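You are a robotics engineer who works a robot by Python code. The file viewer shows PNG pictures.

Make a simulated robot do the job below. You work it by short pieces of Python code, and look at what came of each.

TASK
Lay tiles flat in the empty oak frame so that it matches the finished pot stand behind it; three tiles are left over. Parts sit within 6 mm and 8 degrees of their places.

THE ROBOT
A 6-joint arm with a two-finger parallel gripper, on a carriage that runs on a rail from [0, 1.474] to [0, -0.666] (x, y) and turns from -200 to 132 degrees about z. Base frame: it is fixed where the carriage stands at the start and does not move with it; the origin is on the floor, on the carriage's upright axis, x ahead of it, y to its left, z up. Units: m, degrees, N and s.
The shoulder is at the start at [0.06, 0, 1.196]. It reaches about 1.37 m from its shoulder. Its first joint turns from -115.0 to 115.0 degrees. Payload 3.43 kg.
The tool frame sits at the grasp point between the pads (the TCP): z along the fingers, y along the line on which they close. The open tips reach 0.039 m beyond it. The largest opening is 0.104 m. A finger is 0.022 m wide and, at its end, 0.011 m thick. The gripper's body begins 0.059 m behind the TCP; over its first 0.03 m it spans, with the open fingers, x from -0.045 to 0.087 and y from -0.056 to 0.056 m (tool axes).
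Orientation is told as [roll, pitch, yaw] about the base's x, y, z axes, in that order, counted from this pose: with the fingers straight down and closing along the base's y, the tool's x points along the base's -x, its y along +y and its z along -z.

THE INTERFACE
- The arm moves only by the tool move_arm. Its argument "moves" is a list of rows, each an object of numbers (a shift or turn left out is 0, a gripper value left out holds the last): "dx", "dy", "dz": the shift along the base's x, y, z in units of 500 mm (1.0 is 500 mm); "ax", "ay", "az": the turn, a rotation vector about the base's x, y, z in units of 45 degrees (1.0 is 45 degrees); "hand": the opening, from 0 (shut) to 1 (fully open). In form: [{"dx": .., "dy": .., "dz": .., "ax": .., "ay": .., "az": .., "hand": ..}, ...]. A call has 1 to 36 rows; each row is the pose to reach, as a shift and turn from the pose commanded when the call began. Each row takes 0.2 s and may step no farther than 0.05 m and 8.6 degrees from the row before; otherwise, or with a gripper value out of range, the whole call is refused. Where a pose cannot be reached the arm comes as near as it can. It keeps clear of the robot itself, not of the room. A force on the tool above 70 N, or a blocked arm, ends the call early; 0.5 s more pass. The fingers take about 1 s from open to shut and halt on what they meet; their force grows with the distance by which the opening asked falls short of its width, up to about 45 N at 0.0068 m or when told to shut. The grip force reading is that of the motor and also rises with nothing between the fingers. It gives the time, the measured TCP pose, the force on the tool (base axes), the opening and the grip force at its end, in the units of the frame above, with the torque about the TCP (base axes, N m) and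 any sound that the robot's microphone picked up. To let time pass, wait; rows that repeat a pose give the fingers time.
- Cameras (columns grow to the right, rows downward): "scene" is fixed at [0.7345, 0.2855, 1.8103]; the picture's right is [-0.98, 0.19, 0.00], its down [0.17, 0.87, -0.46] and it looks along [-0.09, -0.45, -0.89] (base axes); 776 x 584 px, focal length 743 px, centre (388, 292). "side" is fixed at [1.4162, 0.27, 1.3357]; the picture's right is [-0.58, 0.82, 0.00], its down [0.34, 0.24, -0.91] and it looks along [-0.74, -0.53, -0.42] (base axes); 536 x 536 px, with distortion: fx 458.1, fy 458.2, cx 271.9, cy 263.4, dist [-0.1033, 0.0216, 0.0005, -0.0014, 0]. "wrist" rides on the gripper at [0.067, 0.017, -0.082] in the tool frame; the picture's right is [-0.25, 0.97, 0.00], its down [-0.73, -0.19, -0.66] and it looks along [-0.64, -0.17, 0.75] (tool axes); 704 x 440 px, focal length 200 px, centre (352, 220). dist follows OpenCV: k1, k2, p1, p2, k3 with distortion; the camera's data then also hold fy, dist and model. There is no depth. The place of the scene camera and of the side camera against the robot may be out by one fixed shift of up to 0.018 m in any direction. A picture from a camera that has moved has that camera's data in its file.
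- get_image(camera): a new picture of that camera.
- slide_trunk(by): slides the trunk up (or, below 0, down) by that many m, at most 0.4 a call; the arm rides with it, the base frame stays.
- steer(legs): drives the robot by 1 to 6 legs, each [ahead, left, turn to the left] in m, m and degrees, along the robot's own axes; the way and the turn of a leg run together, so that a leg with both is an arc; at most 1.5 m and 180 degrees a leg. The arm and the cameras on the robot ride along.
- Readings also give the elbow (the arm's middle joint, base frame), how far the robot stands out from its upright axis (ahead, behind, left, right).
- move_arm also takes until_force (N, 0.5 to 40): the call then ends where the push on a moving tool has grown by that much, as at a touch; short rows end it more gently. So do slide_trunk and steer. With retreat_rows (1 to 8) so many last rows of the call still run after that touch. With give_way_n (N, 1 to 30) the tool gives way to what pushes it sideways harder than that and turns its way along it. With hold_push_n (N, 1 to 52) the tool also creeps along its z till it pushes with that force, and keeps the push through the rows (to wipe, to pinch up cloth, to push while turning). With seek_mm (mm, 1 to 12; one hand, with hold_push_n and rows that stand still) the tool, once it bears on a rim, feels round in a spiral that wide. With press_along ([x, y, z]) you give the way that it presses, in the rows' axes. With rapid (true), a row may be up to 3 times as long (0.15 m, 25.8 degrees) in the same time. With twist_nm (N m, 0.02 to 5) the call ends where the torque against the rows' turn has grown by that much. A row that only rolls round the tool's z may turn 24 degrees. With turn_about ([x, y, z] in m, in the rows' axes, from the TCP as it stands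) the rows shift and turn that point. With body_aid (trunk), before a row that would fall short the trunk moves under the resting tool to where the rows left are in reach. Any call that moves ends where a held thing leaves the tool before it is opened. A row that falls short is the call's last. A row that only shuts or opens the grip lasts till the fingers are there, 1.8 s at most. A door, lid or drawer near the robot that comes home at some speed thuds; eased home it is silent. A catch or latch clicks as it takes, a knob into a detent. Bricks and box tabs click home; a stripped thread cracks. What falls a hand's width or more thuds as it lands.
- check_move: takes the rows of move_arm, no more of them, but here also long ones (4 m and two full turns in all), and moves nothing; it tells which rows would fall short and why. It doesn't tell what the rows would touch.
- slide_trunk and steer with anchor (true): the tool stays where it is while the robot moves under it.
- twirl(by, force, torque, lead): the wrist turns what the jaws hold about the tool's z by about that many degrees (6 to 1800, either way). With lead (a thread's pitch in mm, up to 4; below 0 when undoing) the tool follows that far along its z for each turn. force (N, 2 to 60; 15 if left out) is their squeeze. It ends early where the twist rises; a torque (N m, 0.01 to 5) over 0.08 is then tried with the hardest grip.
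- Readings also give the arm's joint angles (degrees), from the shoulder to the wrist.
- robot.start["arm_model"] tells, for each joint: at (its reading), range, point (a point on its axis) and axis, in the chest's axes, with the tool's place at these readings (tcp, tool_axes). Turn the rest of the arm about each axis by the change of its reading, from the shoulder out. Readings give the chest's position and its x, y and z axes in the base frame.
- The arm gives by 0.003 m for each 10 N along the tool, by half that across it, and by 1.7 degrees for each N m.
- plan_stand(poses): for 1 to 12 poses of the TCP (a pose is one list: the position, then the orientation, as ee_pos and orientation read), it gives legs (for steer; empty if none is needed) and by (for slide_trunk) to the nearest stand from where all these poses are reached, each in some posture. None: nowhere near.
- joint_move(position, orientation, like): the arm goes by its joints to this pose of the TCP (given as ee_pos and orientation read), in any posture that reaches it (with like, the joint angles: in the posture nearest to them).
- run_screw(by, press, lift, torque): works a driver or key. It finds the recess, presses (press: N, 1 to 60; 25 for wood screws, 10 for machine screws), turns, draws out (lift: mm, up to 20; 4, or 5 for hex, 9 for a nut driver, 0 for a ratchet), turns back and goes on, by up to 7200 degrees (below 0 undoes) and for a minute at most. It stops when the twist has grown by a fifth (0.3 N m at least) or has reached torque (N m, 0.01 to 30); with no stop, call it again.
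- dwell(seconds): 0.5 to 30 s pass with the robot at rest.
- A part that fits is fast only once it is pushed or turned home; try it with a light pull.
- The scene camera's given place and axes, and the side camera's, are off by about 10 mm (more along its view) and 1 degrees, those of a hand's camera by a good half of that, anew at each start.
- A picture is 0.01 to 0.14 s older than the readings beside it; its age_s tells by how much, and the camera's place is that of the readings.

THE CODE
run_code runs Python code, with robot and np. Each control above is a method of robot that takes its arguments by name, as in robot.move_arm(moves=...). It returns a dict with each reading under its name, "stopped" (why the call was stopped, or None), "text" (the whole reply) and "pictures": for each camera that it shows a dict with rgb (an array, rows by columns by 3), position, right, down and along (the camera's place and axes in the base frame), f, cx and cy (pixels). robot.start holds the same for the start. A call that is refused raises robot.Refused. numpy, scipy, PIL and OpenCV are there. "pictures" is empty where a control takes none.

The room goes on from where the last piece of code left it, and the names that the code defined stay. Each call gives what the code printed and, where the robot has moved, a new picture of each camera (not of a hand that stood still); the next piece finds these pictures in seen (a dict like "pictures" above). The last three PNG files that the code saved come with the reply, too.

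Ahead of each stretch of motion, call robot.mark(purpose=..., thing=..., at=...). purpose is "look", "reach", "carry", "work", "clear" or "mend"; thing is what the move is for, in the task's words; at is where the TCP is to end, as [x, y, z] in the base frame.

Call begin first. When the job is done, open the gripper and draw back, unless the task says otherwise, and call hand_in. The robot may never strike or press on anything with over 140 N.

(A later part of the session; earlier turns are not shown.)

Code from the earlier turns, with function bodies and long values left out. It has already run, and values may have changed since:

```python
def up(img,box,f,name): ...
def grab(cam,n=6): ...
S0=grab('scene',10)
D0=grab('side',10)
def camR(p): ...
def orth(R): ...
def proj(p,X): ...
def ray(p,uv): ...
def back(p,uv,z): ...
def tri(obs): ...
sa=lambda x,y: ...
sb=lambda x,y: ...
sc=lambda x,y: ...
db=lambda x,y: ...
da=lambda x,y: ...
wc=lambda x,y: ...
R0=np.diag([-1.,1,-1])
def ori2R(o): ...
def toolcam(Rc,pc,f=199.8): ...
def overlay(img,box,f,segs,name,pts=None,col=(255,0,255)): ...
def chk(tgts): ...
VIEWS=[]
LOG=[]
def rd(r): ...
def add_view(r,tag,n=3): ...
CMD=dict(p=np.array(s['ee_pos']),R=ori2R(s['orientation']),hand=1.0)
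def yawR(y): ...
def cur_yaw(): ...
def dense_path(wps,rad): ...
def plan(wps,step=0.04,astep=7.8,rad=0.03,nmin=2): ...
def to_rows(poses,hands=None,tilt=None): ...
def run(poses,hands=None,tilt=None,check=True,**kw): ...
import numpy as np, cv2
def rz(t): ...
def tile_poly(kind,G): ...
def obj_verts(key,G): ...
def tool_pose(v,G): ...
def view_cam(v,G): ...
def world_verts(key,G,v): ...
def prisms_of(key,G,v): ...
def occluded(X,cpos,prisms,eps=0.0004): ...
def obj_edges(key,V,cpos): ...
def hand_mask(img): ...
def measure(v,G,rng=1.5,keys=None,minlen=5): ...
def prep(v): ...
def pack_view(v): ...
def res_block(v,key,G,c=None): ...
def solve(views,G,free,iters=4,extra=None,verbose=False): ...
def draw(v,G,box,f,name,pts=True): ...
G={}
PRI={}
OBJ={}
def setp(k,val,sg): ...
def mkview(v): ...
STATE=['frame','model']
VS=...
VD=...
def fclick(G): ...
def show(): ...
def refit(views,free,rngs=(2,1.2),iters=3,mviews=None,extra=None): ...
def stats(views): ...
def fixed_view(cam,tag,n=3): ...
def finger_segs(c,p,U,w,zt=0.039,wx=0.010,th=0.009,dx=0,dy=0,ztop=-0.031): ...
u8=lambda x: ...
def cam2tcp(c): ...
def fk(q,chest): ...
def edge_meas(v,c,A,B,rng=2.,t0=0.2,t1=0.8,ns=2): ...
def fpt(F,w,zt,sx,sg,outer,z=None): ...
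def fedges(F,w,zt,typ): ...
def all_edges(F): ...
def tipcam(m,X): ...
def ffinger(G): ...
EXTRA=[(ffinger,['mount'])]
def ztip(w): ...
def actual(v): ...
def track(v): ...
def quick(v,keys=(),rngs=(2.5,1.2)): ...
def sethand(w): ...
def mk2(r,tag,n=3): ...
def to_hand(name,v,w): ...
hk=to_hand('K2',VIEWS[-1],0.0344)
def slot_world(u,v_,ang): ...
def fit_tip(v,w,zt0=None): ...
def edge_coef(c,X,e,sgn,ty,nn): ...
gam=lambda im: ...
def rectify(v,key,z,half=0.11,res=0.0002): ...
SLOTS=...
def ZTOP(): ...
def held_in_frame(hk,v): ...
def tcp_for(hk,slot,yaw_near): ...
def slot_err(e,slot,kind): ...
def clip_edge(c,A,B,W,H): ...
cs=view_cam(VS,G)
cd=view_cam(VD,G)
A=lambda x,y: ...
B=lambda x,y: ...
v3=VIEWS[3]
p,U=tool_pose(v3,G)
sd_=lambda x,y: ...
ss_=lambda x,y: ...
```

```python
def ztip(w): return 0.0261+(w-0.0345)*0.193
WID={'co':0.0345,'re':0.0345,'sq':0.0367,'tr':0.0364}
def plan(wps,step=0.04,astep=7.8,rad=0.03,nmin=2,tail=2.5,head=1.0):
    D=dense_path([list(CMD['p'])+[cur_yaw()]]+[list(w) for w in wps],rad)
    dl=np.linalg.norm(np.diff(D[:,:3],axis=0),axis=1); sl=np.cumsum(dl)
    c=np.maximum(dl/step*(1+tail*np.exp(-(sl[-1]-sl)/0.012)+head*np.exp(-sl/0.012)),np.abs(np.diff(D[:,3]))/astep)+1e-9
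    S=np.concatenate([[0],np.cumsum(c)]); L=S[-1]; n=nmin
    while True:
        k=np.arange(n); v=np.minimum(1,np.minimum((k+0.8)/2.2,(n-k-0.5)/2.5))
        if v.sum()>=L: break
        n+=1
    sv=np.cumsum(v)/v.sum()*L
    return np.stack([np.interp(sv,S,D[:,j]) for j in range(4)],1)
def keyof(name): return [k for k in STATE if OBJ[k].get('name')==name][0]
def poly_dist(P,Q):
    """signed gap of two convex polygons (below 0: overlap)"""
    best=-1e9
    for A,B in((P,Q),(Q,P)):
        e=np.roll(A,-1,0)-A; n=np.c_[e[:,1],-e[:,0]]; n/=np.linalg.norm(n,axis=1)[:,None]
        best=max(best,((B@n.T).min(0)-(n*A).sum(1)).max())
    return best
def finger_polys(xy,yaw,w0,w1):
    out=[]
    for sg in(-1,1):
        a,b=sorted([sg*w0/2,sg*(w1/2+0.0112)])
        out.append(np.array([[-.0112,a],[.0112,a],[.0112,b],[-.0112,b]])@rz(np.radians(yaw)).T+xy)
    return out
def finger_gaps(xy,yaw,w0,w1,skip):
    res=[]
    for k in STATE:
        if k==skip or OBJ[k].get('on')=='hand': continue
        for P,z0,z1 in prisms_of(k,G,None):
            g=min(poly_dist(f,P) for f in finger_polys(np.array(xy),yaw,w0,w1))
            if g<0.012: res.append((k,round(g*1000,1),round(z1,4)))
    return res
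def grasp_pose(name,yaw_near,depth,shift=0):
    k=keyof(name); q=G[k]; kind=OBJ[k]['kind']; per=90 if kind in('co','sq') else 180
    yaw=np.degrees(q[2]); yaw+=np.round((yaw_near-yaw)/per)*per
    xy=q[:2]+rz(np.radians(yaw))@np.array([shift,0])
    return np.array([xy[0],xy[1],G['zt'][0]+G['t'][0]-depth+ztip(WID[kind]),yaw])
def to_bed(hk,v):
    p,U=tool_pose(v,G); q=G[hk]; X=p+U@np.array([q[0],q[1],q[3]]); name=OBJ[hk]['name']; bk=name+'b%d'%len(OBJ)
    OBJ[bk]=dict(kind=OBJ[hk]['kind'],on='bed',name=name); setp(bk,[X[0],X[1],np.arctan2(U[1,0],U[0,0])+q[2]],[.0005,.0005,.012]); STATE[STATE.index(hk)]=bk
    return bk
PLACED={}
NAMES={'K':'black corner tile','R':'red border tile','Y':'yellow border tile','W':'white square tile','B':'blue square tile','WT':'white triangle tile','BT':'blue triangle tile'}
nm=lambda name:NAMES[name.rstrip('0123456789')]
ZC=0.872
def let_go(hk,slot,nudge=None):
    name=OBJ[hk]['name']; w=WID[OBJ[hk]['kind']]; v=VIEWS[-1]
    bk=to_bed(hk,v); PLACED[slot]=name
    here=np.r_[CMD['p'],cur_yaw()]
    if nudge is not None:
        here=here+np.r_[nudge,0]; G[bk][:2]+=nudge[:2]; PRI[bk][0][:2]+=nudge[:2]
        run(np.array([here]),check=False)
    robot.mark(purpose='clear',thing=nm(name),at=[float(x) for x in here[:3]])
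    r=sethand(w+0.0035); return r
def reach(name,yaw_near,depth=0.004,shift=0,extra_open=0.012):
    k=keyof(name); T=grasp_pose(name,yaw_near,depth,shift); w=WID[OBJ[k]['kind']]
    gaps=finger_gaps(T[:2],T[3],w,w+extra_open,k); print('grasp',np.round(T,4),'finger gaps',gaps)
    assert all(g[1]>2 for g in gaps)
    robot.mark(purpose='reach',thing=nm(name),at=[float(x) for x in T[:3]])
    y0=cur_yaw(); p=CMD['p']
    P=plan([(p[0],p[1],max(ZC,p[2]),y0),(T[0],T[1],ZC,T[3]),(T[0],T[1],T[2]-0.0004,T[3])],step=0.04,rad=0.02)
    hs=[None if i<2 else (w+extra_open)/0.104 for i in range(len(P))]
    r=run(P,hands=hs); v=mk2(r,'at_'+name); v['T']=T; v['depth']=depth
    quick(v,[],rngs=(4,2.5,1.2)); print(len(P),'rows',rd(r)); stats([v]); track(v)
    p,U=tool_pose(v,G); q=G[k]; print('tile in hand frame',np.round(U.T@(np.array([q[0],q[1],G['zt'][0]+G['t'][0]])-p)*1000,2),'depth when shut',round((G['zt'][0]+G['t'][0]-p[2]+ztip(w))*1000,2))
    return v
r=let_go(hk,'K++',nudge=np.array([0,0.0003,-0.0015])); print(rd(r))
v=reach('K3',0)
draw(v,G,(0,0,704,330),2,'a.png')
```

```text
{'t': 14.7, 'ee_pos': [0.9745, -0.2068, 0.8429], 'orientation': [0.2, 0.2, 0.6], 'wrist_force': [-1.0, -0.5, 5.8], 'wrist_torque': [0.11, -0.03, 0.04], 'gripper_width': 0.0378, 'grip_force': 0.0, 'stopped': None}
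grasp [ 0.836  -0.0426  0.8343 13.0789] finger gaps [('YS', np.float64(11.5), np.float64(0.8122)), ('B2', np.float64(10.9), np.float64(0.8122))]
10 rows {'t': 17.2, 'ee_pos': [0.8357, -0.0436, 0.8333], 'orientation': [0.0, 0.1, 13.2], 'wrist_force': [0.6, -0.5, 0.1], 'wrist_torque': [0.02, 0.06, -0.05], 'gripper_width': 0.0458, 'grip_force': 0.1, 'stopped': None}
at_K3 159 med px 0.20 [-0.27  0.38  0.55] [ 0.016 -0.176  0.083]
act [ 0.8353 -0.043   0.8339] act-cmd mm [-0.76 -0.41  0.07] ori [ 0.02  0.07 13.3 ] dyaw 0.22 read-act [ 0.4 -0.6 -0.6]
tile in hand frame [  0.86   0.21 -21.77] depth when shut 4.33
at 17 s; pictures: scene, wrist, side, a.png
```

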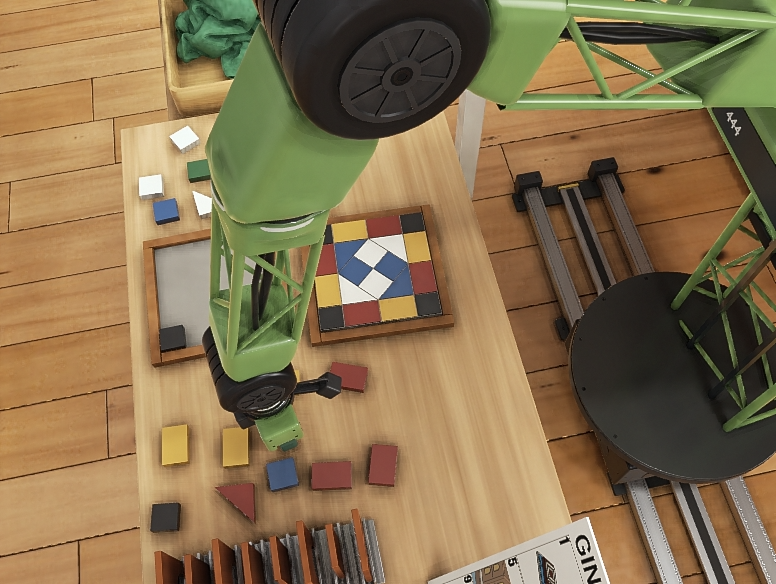

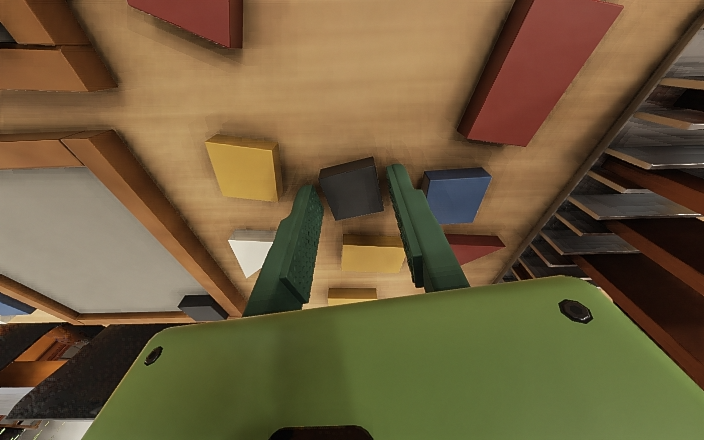

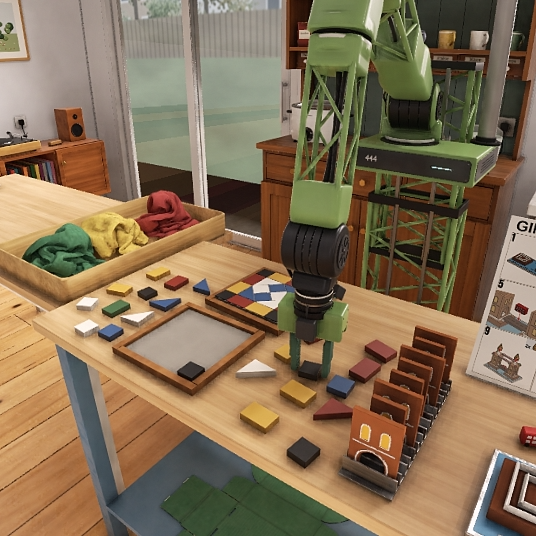

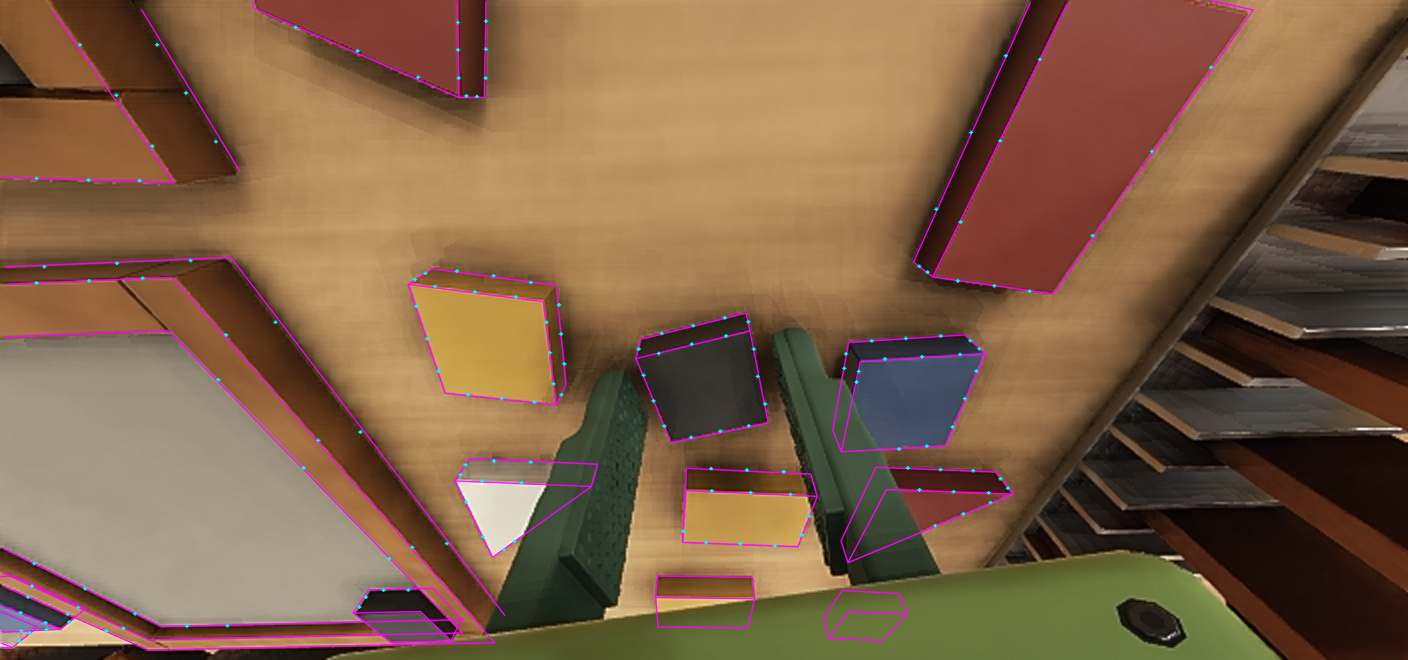

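```python
def refit_all(nlast=2,remeasure=False):
    ALL=[VS,VD]+VIEWS
    return refit(ALL,list(G),rngs=(1.2,),iters=2,extra=EXTRA,mviews=None if remeasure else VIEWS[-nlast:])
def bed_report():
    f=G['frame']
    for sl,name in PLACED.items():
        k=keyof(name); q=G[k]
        if OBJ[k]['on']!='bed': continue
        e=np.r_[rz(-f[2])@(q[:2]-f[:2]),np.degrees(q[2]-f[2])]
        print(' ',sl,name,slot_err(e,SLOTS[sl],OBJ[k]['kind']),end=';')
    print()
def grip_carry(name,slot,yaw_near,squeeze=0.0029,tol=0.0007):
    v=VIEWS[-1]; k=keyof(name); kind=OBJ[k]['kind']; w=WID[kind]
    p,U=tool_pose(v,G); dep=G['zt'][0]+G['t'][0]-p[2]+ztip(w); ez=dep-v['depth']
    if abs(ez)>tol:
        print('z correction',ez); r=run(np.array([np.r_[CMD['p']+[0,0,ez],cur_yaw()]]),check=False); v=mk2(r,'at2_'+name); quick(v,[],rngs=(3,1.2))
    r=sethand(w-squeeze); print('grip',r['gripper_width'],r['grip_force'],r['wrist_force'])
    assert abs(r['gripper_width']-w)<0.0015 and r['grip_force']>5
    hk=to_hand(name,v,w); T=tcp_for(hk,SLOTS[slot],yaw_near)
    robot.mark(purpose='carry',thing=nm(name),at=[float(x) for x in T[:3]])
    p=CMD['p']; y0=cur_yaw()
    P=plan([(p[0],p[1],ZC+.003,y0),(T[0],T[1],ZC+.003,T[3]),(T[0],T[1],T[2]+0.016,T[3])],step=0.036,rad=0.02,tail=3)
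    r=run(P); v=mk2(r,'hov_'+name); quick(v,[hk],rngs=(4,2.5,1.2)); print(len(P),'rows',rd(r))
    refit_all(); stats([v]); track(v)
    print('in hand',np.round(G[hk][[0,1,3]]*1000,2),np.round(np.degrees(G[hk][[2,4,5]]),2),'err',slot_err(held_in_frame(hk,v),SLOTS[slot],kind)); bed_report()
    return hk,v
hk,v=grip_carry('K3','K-+',0)
show(); draw(v,G,(100,30,560,320),3,'a.png')
```

```text
grip 0.035 16.3 [0.9, 0.1, 0.4]
10 rows {'t': 20.1, 'ee_pos': [0.8288, -0.2087, 0.8596], 'orientation': [0.2, 0.0, 0.8], 'wrist_force': [0.0, -0.1, -0.7], 'wrist_torque': [0.06, -0.02, -0.01], 'gripper_width': 0.035, 'grip_force': 15.5, 'stopped': None}
hov_K3 234 med px 0.11 [-0.33 -0.81  0.17] [-0.051  0.047  0.039]
act [ 0.8285 -0.2078  0.8597] act-cmd mm [ 0.75 -0.48  0.48] ori [-0.01  0.03  0.87] dyaw 0.3 read-act [ 0.3 -0.9 -0.1]
in hand [  0.54   0.09 -22.11] [-0.37 -0.09 -0.25] err [ 0.53 -0.27 -0.02 16.21]
  K++ K2 [ 0.71  0.33 -0.27];
{'zt': np.float64(799.58), 't': np.float64(12.49), 'a': np.float64(34.35), 'b': np.float64(52.43), 's': np.float64(36.55), 'L': np.float64(51.41), 'O': np.float64(105.81), 'I': np.float64(92.22), 'hr': np.float64(16.4), 'hb': np.float64(9.47), 'Ib': np.float64(90.58)}
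mount [ 1.89 -0.11 -1.77] [-0.292  0.307  0.205]
scene [ 1.02  7.91 -2.02] [-0.506 -0.952 -0.367]
side [-1.35 14.84 -6.15] [ 0.167 -0.361  0.105]
wf [-0.0003747  -0.03768405  0.05539241] frame [ 0.9017 -0.2793] 0.52 model [ 0.664  -0.2563] -3.19
at 20 s; pictures: scene, wrist, side, a.png
```

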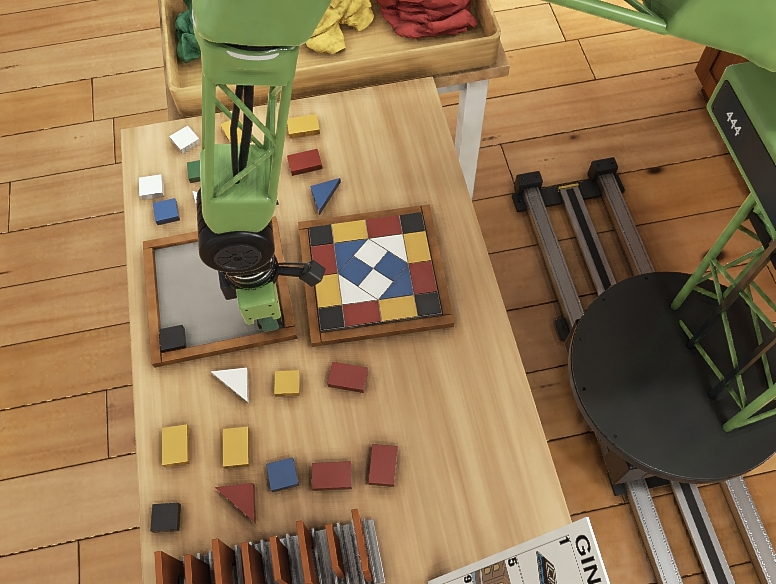

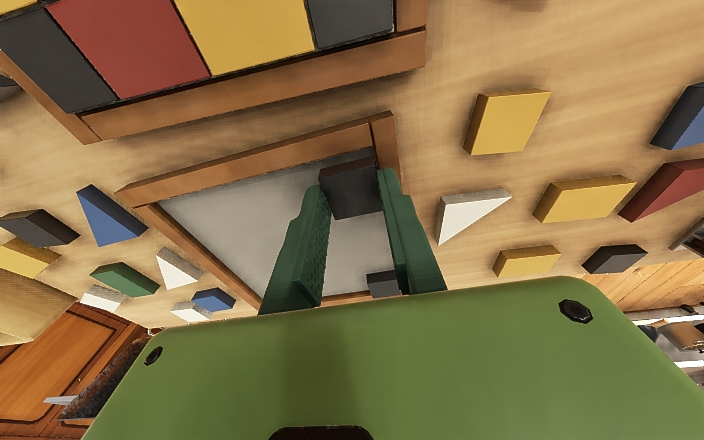

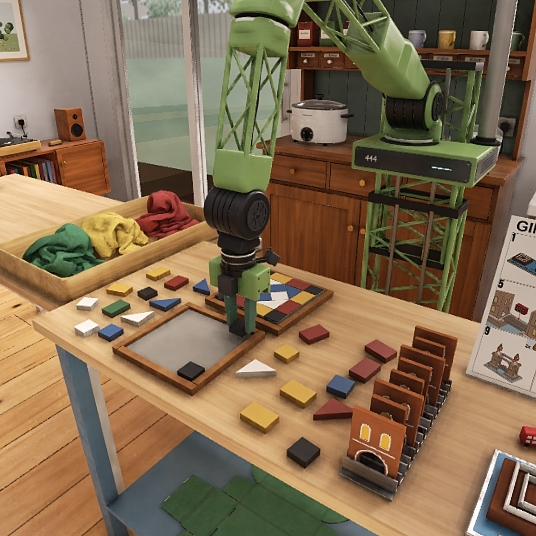

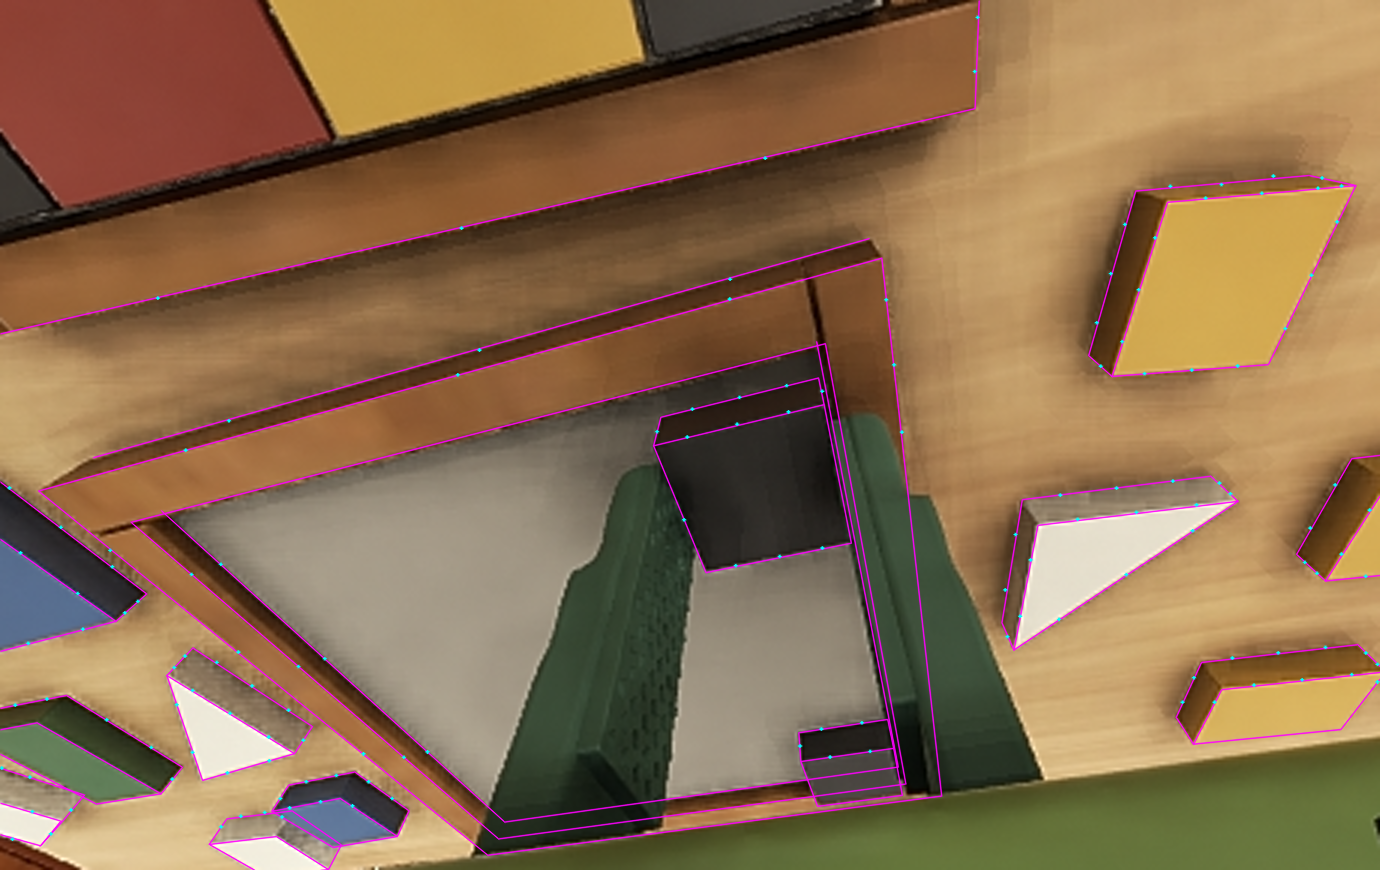

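```python
def release_z(hk,T,margin=0.0008):
    w=WID[OBJ[hk]['kind']]; gaps=[g for g in finger_gaps(T[:2],T[3],w,w+0.004,hk) if g[1]<0.7]
    zob=max([0]+[g[2]-(0.0002 if g[0]!='frame' else 0) for g in gaps])
    return max(T[2]+0.0003,zob+margin+ztip(w+0.0035)),gaps
def lower(hk,slot,adj=(0,0,0)):
    v=VIEWS[-1]; kind=OBJ[hk]['kind']; sl=np.array(SLOTS[slot])+adj
    p,e=actual(v); d=p-CMD['p']; dy=e[2]-cur_yaw()
    T=tcp_for(hk,sl,cur_yaw()); zr,gaps=release_z(hk,T)
    print('release over bed by',round((zr-T[2])*1000,2),gaps)
    P=plan([(T[0]-d[0]*.85,T[1]-d[1]*.85,CMD['p'][2]-0.002,T[3]-0.6*dy),(T[0]-d[0]*.85,T[1]-d[1]*.85,zr-0.0008,T[3]-0.6*dy)],step=0.007,rad=0.001,tail=0.3,head=0)
    r=run(P,until_force=3.5); v=mk2(r,'in_'+OBJ[hk]['name']); quick(v,[],rngs=(3,1.2)); print(len(P),'rows',rd(r)); stats([v]); track(v)
    err=slot_err(held_in_frame(hk,v),sl,kind); print('err',err)
    return v,err,r
v,err,r=lower(hk,'K-+')
if not r['stopped'] and max(abs(err[0]),abs(err[1]))<0.7:
    r=let_go(hk,'K-+'); print(rd(r))
    v=reach('R2',0)
draw(v,G,(0,0,704,330),2,'a.png')
```

```text
release over bed by 0.3 [('frame', np.float64(-10.7), np.float64(0.816))]
STOPPED stopped in row 5: the force on the tool changed by as much as was asked; the commanded pose now lies on the row's line, as far along as the tool got
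5 rows {'t': 21.8, 'ee_pos': [0.8283, -0.2064, 0.8443], 'orientation': [0.1, 0.0, 0.8], 'wrist_force': [0.2, 0.4, 0.3], 'wrist_torque': [0.0, -0.02, 0.04], 'gripper_width': 0.035, 'grip_force': 16.0, 'stopped': "stopped in row 5: the force on the tool changed by as much as was asked; the commanded pose now lies on the row's line, as far along as the tool got"}
in_K3 188 med px 0.12 [ 0.96 -0.25 -0.83] [ 0.024  0.011 -0.006]
act [ 0.8279 -0.207   0.8445] act-cmd mm [-0.37 -0.58  0.19] ori [-0.   -0.    0.86] dyaw 0.06 read-act [ 0.4  0.6 -0.2]
err [-0.07  0.54 -0.03  1.03]
at 22 s; pictures: scene, wrist, side, a.png
```

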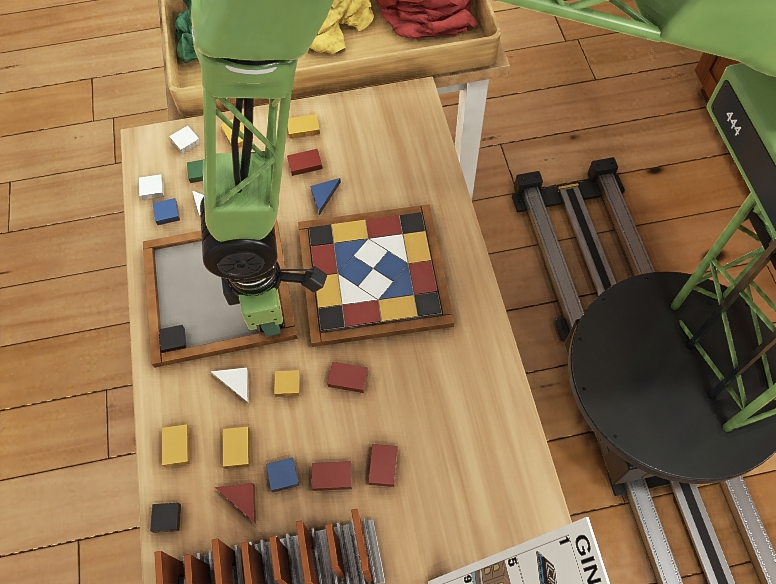

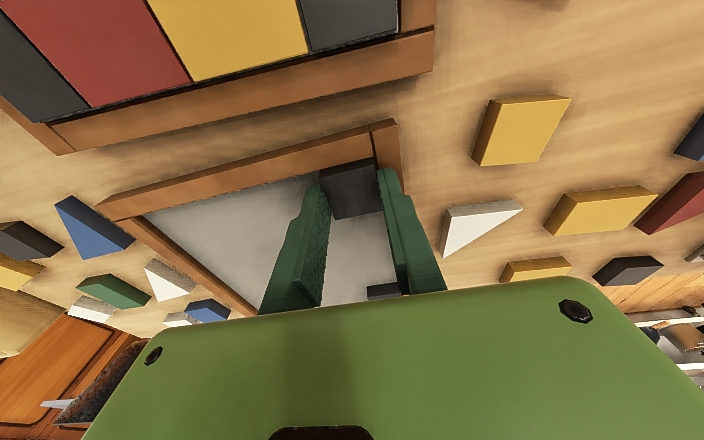

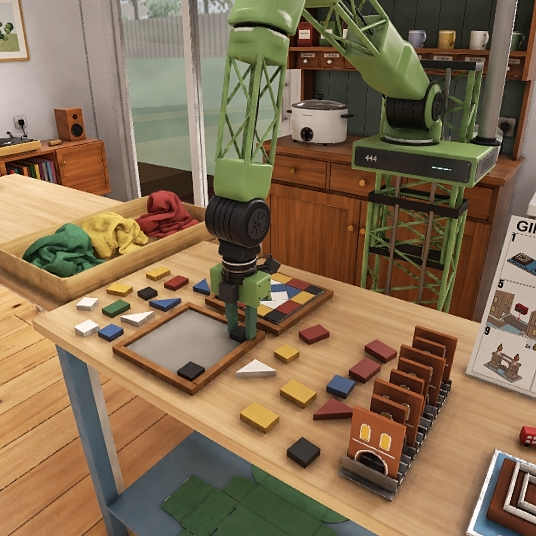

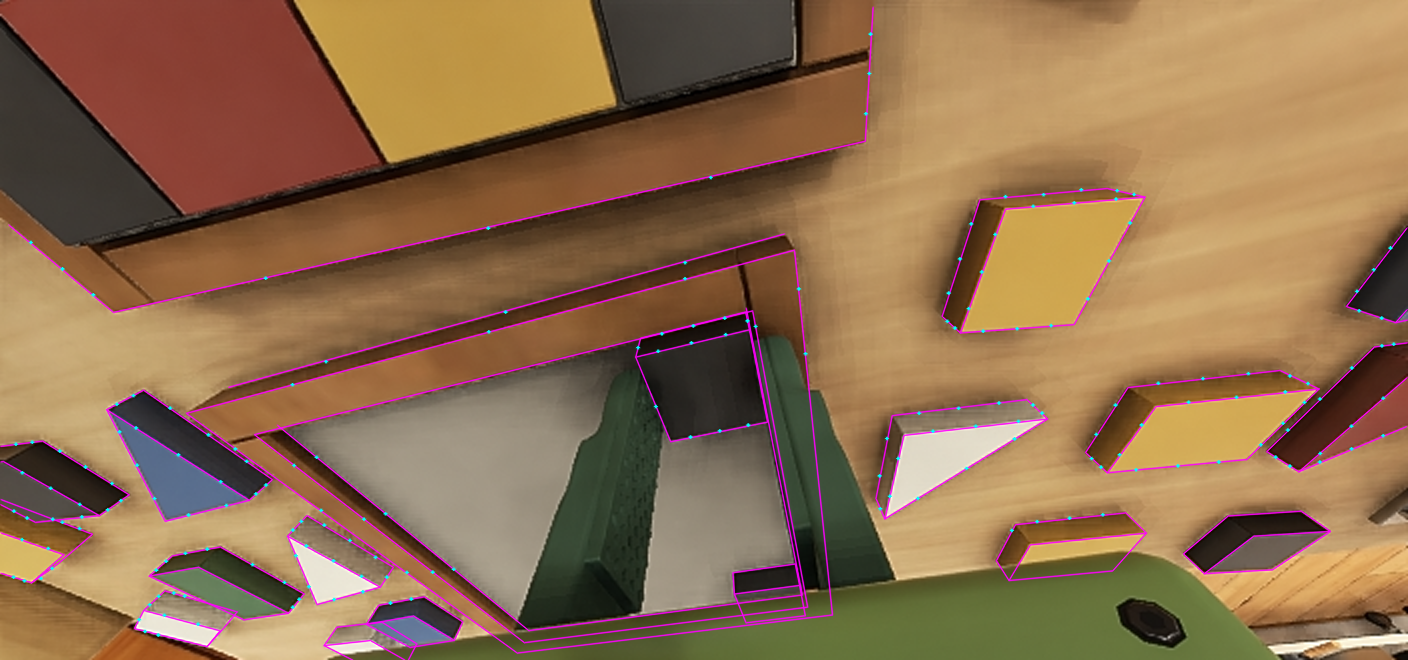

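```python
def run(poses,hands=None,tilt=None,check=True,**kw):
    rows,Rd=to_rows(poses,hands,tilt)
    if check:
        c=robot.check_move(moves=rows)
        if 'every row' not in c['text']: raise RuntimeError(c['text'])
    r=robot.move_arm(moves=rows,**kw)
    if r['stopped']:
        print('STOPPED',r['stopped'][:70])
        Q=np.vstack([np.r_[CMD['p'],cur_yaw()],poses]); ts=np.linspace(0,len(Q)-1,400)
        Dn=np.stack([np.interp(ts,np.arange(len(Q)),Q[:,j]) for j in range(4)],1)
        q=Dn[np.argmin(np.linalg.norm(Dn[:,:3]-r['ee_pos'],axis=1))]
        CMD['p']=q[:3].copy(); CMD['R']=yawR(q[3])
    else:
        CMD['p']=np.array(poses[-1][:3]); CMD['R']=Rd
    if hands is not None:
        h=[x for x in hands if x is not None]
        if h: CMD['hand']=h[-1]
    LOG.append((np.array(poses[-1]),rd(r)))
    return r
q=LOG[-1][0]; print(q); CMD['p']=np.array([q[0],q[1],0.8442]); CMD['R']=yawR(q[3])
r=let_go(hk,'K-+'); print(rd(r))
v=reach('R2',0)
draw(v,G,(0,0,704,330),2,'a.png')
```

```text
[ 0.82736544 -0.20711456  0.84296635  0.55792785]
{'t': 22.3, 'ee_pos': [0.8282, -0.2065, 0.8443], 'orientation': [0.1, 0.0, 0.5], 'wrist_force': [-0.4, -0.4, 0.5], 'wrist_torque': [0.0, 0.02, -0.01], 'gripper_width': 0.038, 'grip_force': 0.0, 'stopped': None}
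grasp [  0.7324  -0.097    0.8342 -22.1808] finger gaps []
9 rows {'t': 24.6, 'ee_pos': [0.7326, -0.0988, 0.8365], 'orientation': [0.1, -0.1, -22.2], 'wrist_force': [0.5, -0.6, -1.1], 'wrist_torque': [-0.01, 0.02, -0.01], 'gripper_width': 0.0466, 'grip_force': 0.0, 'stopped': None}
at_R2 118 med px 0.16 [-1.28 -0.71  0.86] [ 0.084 -0.071 -0.009]
act [ 0.7317 -0.0989  0.8353] act-cmd mm [-0.73 -1.87  1.56] ori [ 1.000e-02 -7.000e-02 -2.211e+01] dyaw 0.07 read-act [0.9 0.1 1.2]
tile in hand frame [ -0.06   2.01 -23.26] depth when shut 2.84
at 25 s; pictures: scene, wrist, side, a.png
```

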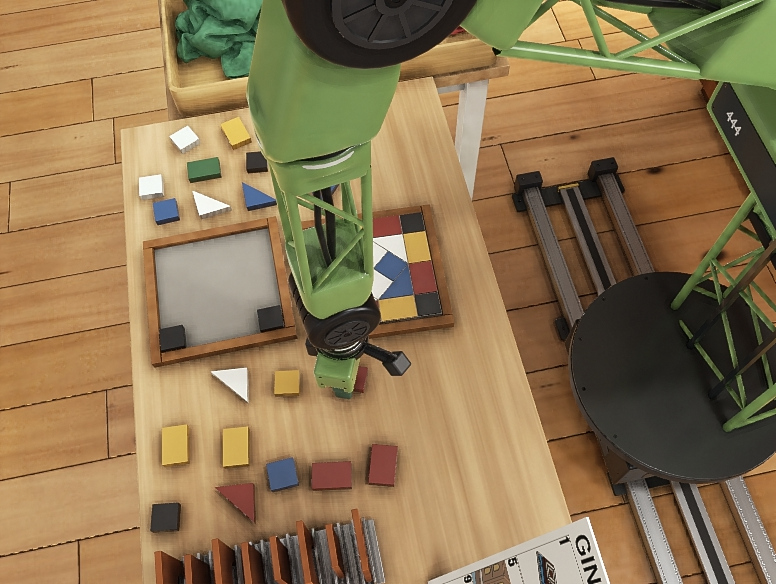

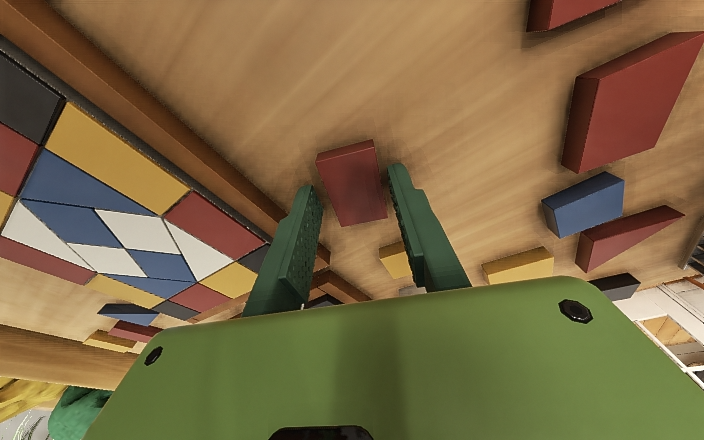

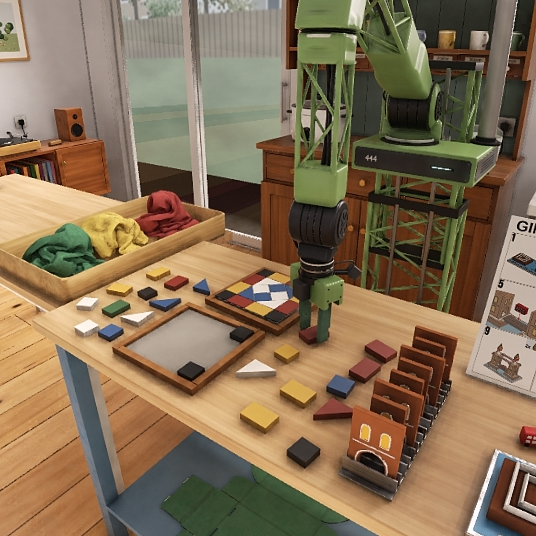

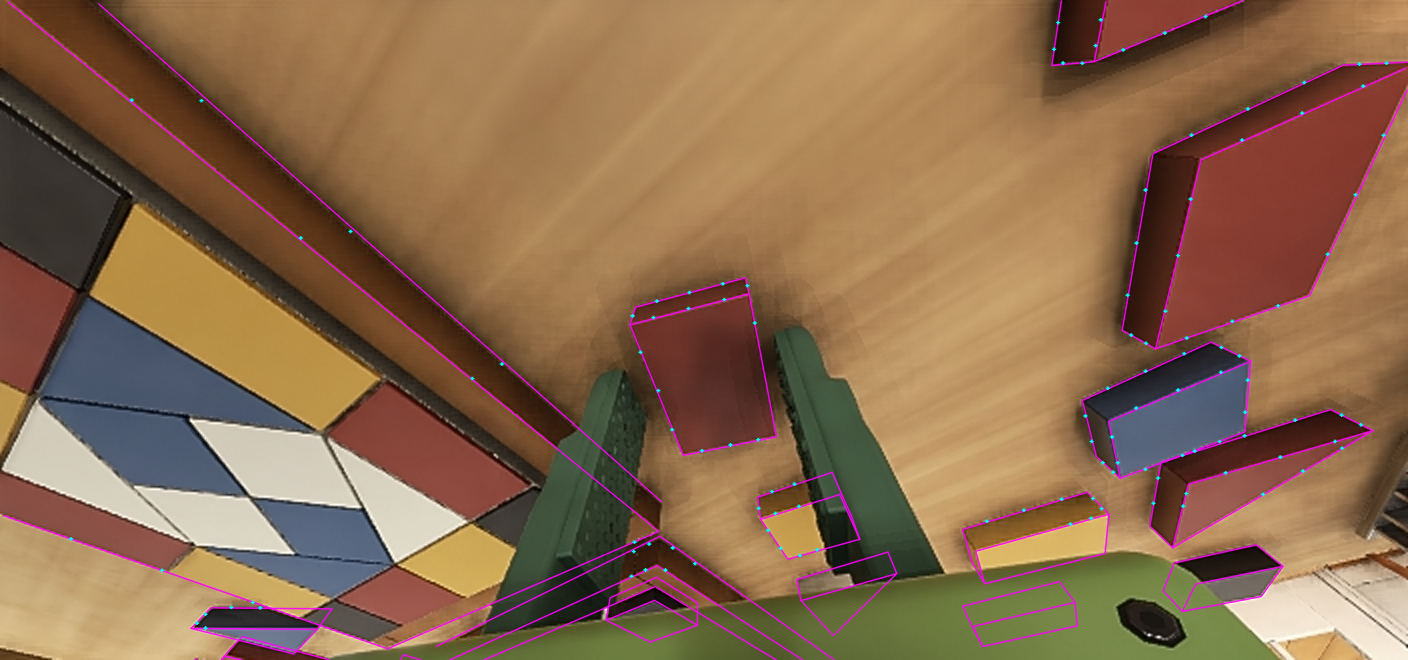

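```python
def grip_carry(name,slot,yaw_near,squeeze=0.0029,tol=0.0006,shift=0):
    v=VIEWS[-1]; k=keyof(name); kind=OBJ[k]['kind']; w=WID[kind]
    p,U=tool_pose(v,G); q=G[k]; dep=G['zt'][0]+G['t'][0]-p[2]+ztip(w); ez=dep-v['depth']
    loc=U.T@(np.array([q[0],q[1],0])-p*[1,1,0]); cor=np.zeros(3)
    if abs(ez)>tol or abs(loc[1])>0.0015:
        cor=U@np.array([loc[0]+shift,loc[1],0]); cor[2]=ez; print('correction',np.round(cor*1000,2))
        q1=np.r_[CMD['p']+cor,cur_yaw()]
        r=run(np.array([q1,q1]),hands=[(w+0.006)/0.104,(w-squeeze)/0.104],check=False)
    else: r=sethand(w-squeeze)
    print('grip',r['gripper_width'],r['grip_force'],r['wrist_force'])
    assert abs(r['gripper_width']-w)<0.002 and r['grip_force']>5
    hk=to_hand(name,v,w); cl=U.T@cor; G[hk][0]-=cl[0]; G[hk][3]-=cl[2]; PRI[hk]=(G[hk].copy(),PRI[hk][1])
    T=tcp_for(hk,SLOTS[slot],yaw_near)
    robot.mark(purpose='carry',thing=nm(name),at=[float(x) for x in T[:3]])
    p=CMD['p']; y0=cur_yaw(); T[:2]-=OFF[:2]
    P=plan([(p[0],p[1],ZC+.003,y0),(T[0],T[1],ZC+.003,T[3]),(T[0],T[1],T[2]+0.016-OFF[2],T[3])],step=0.036,rad=0.02,tail=3)
    r=run(P); v=mk2(r,'hov_'+name); quick(v,[hk],rngs=(4,2.5,1.2)); print(len(P),'rows',rd(r))
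    refit_all(); stats([v]); track(v)
    print('in hand',np.round(G[hk][[0,1,3]]*1000,2),np.round(np.degrees(G[hk][[2,4,5]]),2),'err',slot_err(held_in_frame(hk,v),SLOTS[slot],kind)); bed_report()
    return hk,v
OFF=np.array([0.0004,-0.0005,0.0])
hk,v=grip_carry('R2','R_N',0)
draw(v,G,(100,30,560,320),3,'a.png')
```

```text
correction [ 0.73  1.87 -1.16]
grip 0.0351 16.5 [-1.0, -0.6, 0.8]
11 rows {'t': 27.9, 'ee_pos': [0.9275, -0.2054, 0.8609], 'orientation': [0.0, 0.1, 0.3], 'wrist_force': [-0.5, 0.4, -0.5], 'wrist_torque': [-0.03, 0.07, -0.01], 'gripper_width': 0.0351, 'grip_force': 16.2, 'stopped': None}
hov_R2 176 med px 0.10 [ 0.57 -0.14  1.08] [ 0.048 -0.053  0.181]
act [ 0.9272 -0.2056  0.8601] act-cmd mm [-0.69  0.46  0.64] ori [-0.04  0.05  0.36] dyaw -0.15 read-act [0.3 0.2 0.8]
in hand [ 1.200e-01 -1.000e-02 -2.178e+01] [ 0.02  0.18 -0.4 ] err [-0.98  0.78 -0.09 16.75]
  K++ K2 [ 0.42  0.35 -0.46];  K-+ K3 [ 0.21  0.14 -0.11];
at 28 s; pictures: scene, wrist, side, a.png
```

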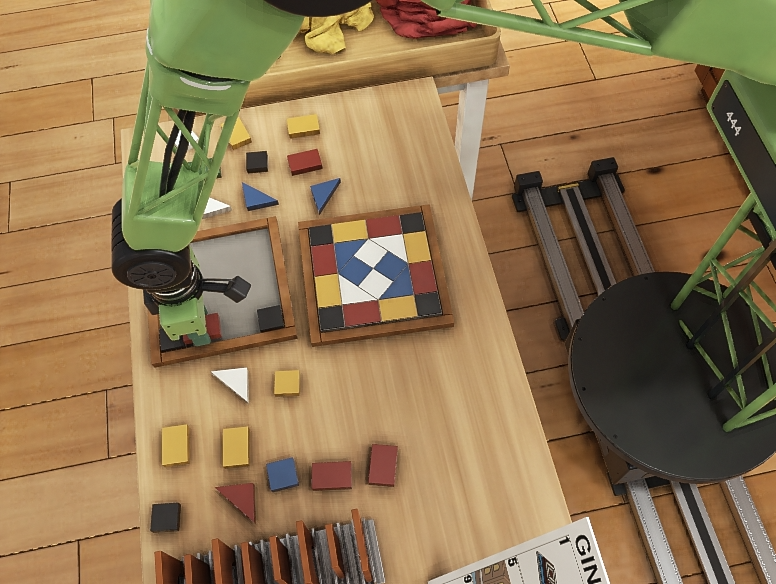

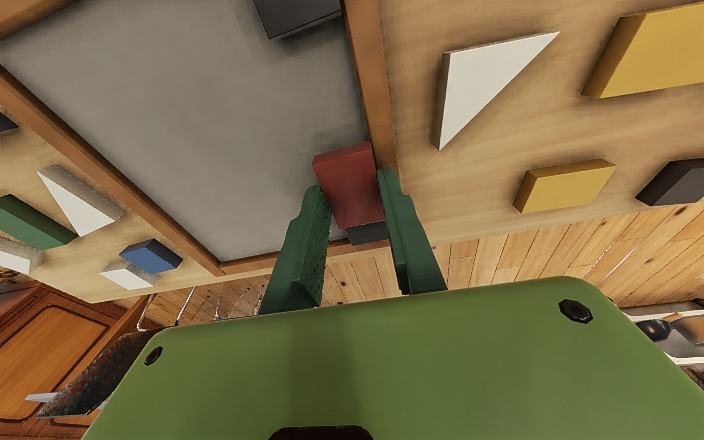

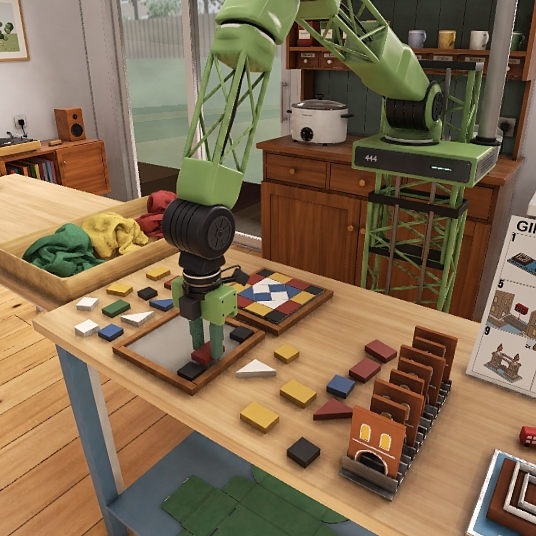

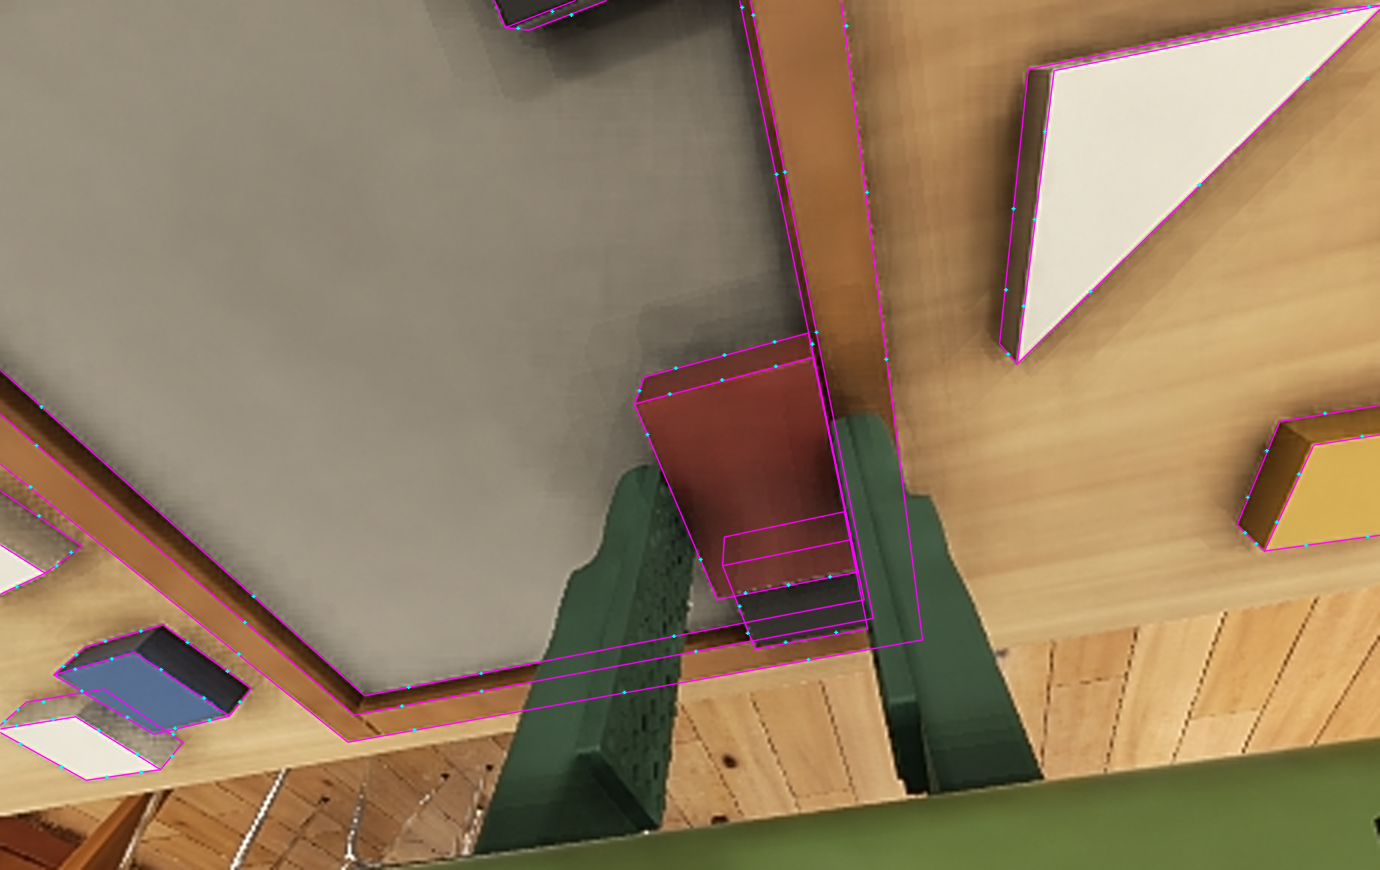

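```python
HL=[]
def lower(hk,slot,adj=(0,0,0),al=0.55,base=(0.0003,-0.0001),zlag=0.0005):
    v=VIEWS[-1]; kind=OBJ[hk]['kind']; sl=np.array(SLOTS[slot])+adj
    p,e=actual(v); d=p-CMD['p']; dy=e[2]-cur_yaw(); c0=CMD['p'].copy()
    dp=al*d[:2]+(1-al)*np.array(base)
    T=tcp_for(hk,sl,cur_yaw()); zr,gaps=release_z(hk,T)
    print('release over bed by',round((zr-T[2])*1000,2),[(g[0],float(g[1])) for g in gaps])
    P=plan([(T[0]-dp[0],T[1]-dp[1],CMD['p'][2]-0.002,T[3]-0.6*dy),(T[0]-dp[0],T[1]-dp[1],zr-zlag,T[3]-0.6*dy)],step=0.007,rad=0.001,tail=0.3,head=0)
    r=run(P,until_force=3.5); v=mk2(r,'in_'+OBJ[hk]['name']); quick(v,[],rngs=(3,1.2)); print(len(P),'rows',rd(r)); stats([v]); d2=track(v)
    HL.append((d,CMD['p']-c0,d2))
    err=slot_err(held_in_frame(hk,v),sl,kind); print('err',err); v['zr']=(zr-T[2])*1000
    return v,err,r
def okay(v,err,r,tol=0.7): return max(abs(err[0]),abs(err[1]))<tol and abs(err[2])<0.8 and err[3]<v['zr']+1.6 and abs(r['wrist_force'][2])<3
v,err,r=lower(hk,'R_N')
if okay(v,err,r):
    r=let_go(hk,'R_N'); print(rd(r))
    v=reach('R3',0)
draw(v,G,(0,0,704,330),2,'a.png')
```

```text
release over bed by 0.44 [('frame', -10.8)]
5 rows {'t': 29.4, 'ee_pos': [0.9289, -0.206, 0.844], 'orientation': [0.0, 0.1, 0.3], 'wrist_force': [1.5, 0.9, -0.7], 'wrist_torque': [-0.01, 0.01, 0.02], 'gripper_width': 0.0351, 'grip_force': 16.9, 'stopped': None}
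in_R2 168 med px 0.10 [1.45 0.89 1.56] [ 0.041 -0.003 -0.054]
act [ 0.9287 -0.2058  0.8449] act-cmd mm [0.32 0.8  1.66] ori [-0.03  0.04  0.34] dyaw -0.21 read-act [ 0.2 -0.2 -0.9]
err [ 0.55  0.57 -0.11  1.6 ]
{'t': 30.2, 'ee_pos': [0.929, -0.206, 0.8438], 'orientation': [0.0, 0.1, 0.3], 'wrist_force': [-0.4, -0.5, 0.0], 'wrist_torque': [0.01, -0.05, -0.01], 'gripper_width': 0.038, 'grip_force': 0.0, 'stopped': None}
grasp [ 0.7791  0.0381  0.8344 -9.4004] finger gaps []
12 rows {'t': 32.9, 'ee_pos': [0.779, 0.0404, 0.8351], 'orientation': [0.2, -0.2, -9.4], 'wrist_force': [0.7, 0.4, -0.1], 'wrist_torque': [-0.03, -0.02, 0.0], 'gripper_width': 0.046, 'grip_force': 0.0, 'stopped': None}
at_R3 89 med px 0.14 [-0.36 -0.61  0.8 ] [-0.056  0.015  0.031]
act [0.7789 0.0399 0.8351] act-cmd mm [-0.15  1.8   1.13] ori [ 0.09 -0.05 -9.34] dyaw 0.06 read-act [ 0.1  0.5 -0. ]
tile in hand frame [  0.42  -1.79 -22.83] depth when shut 3.27
at 33 s; pictures: scene, wrist, side, a.png
```

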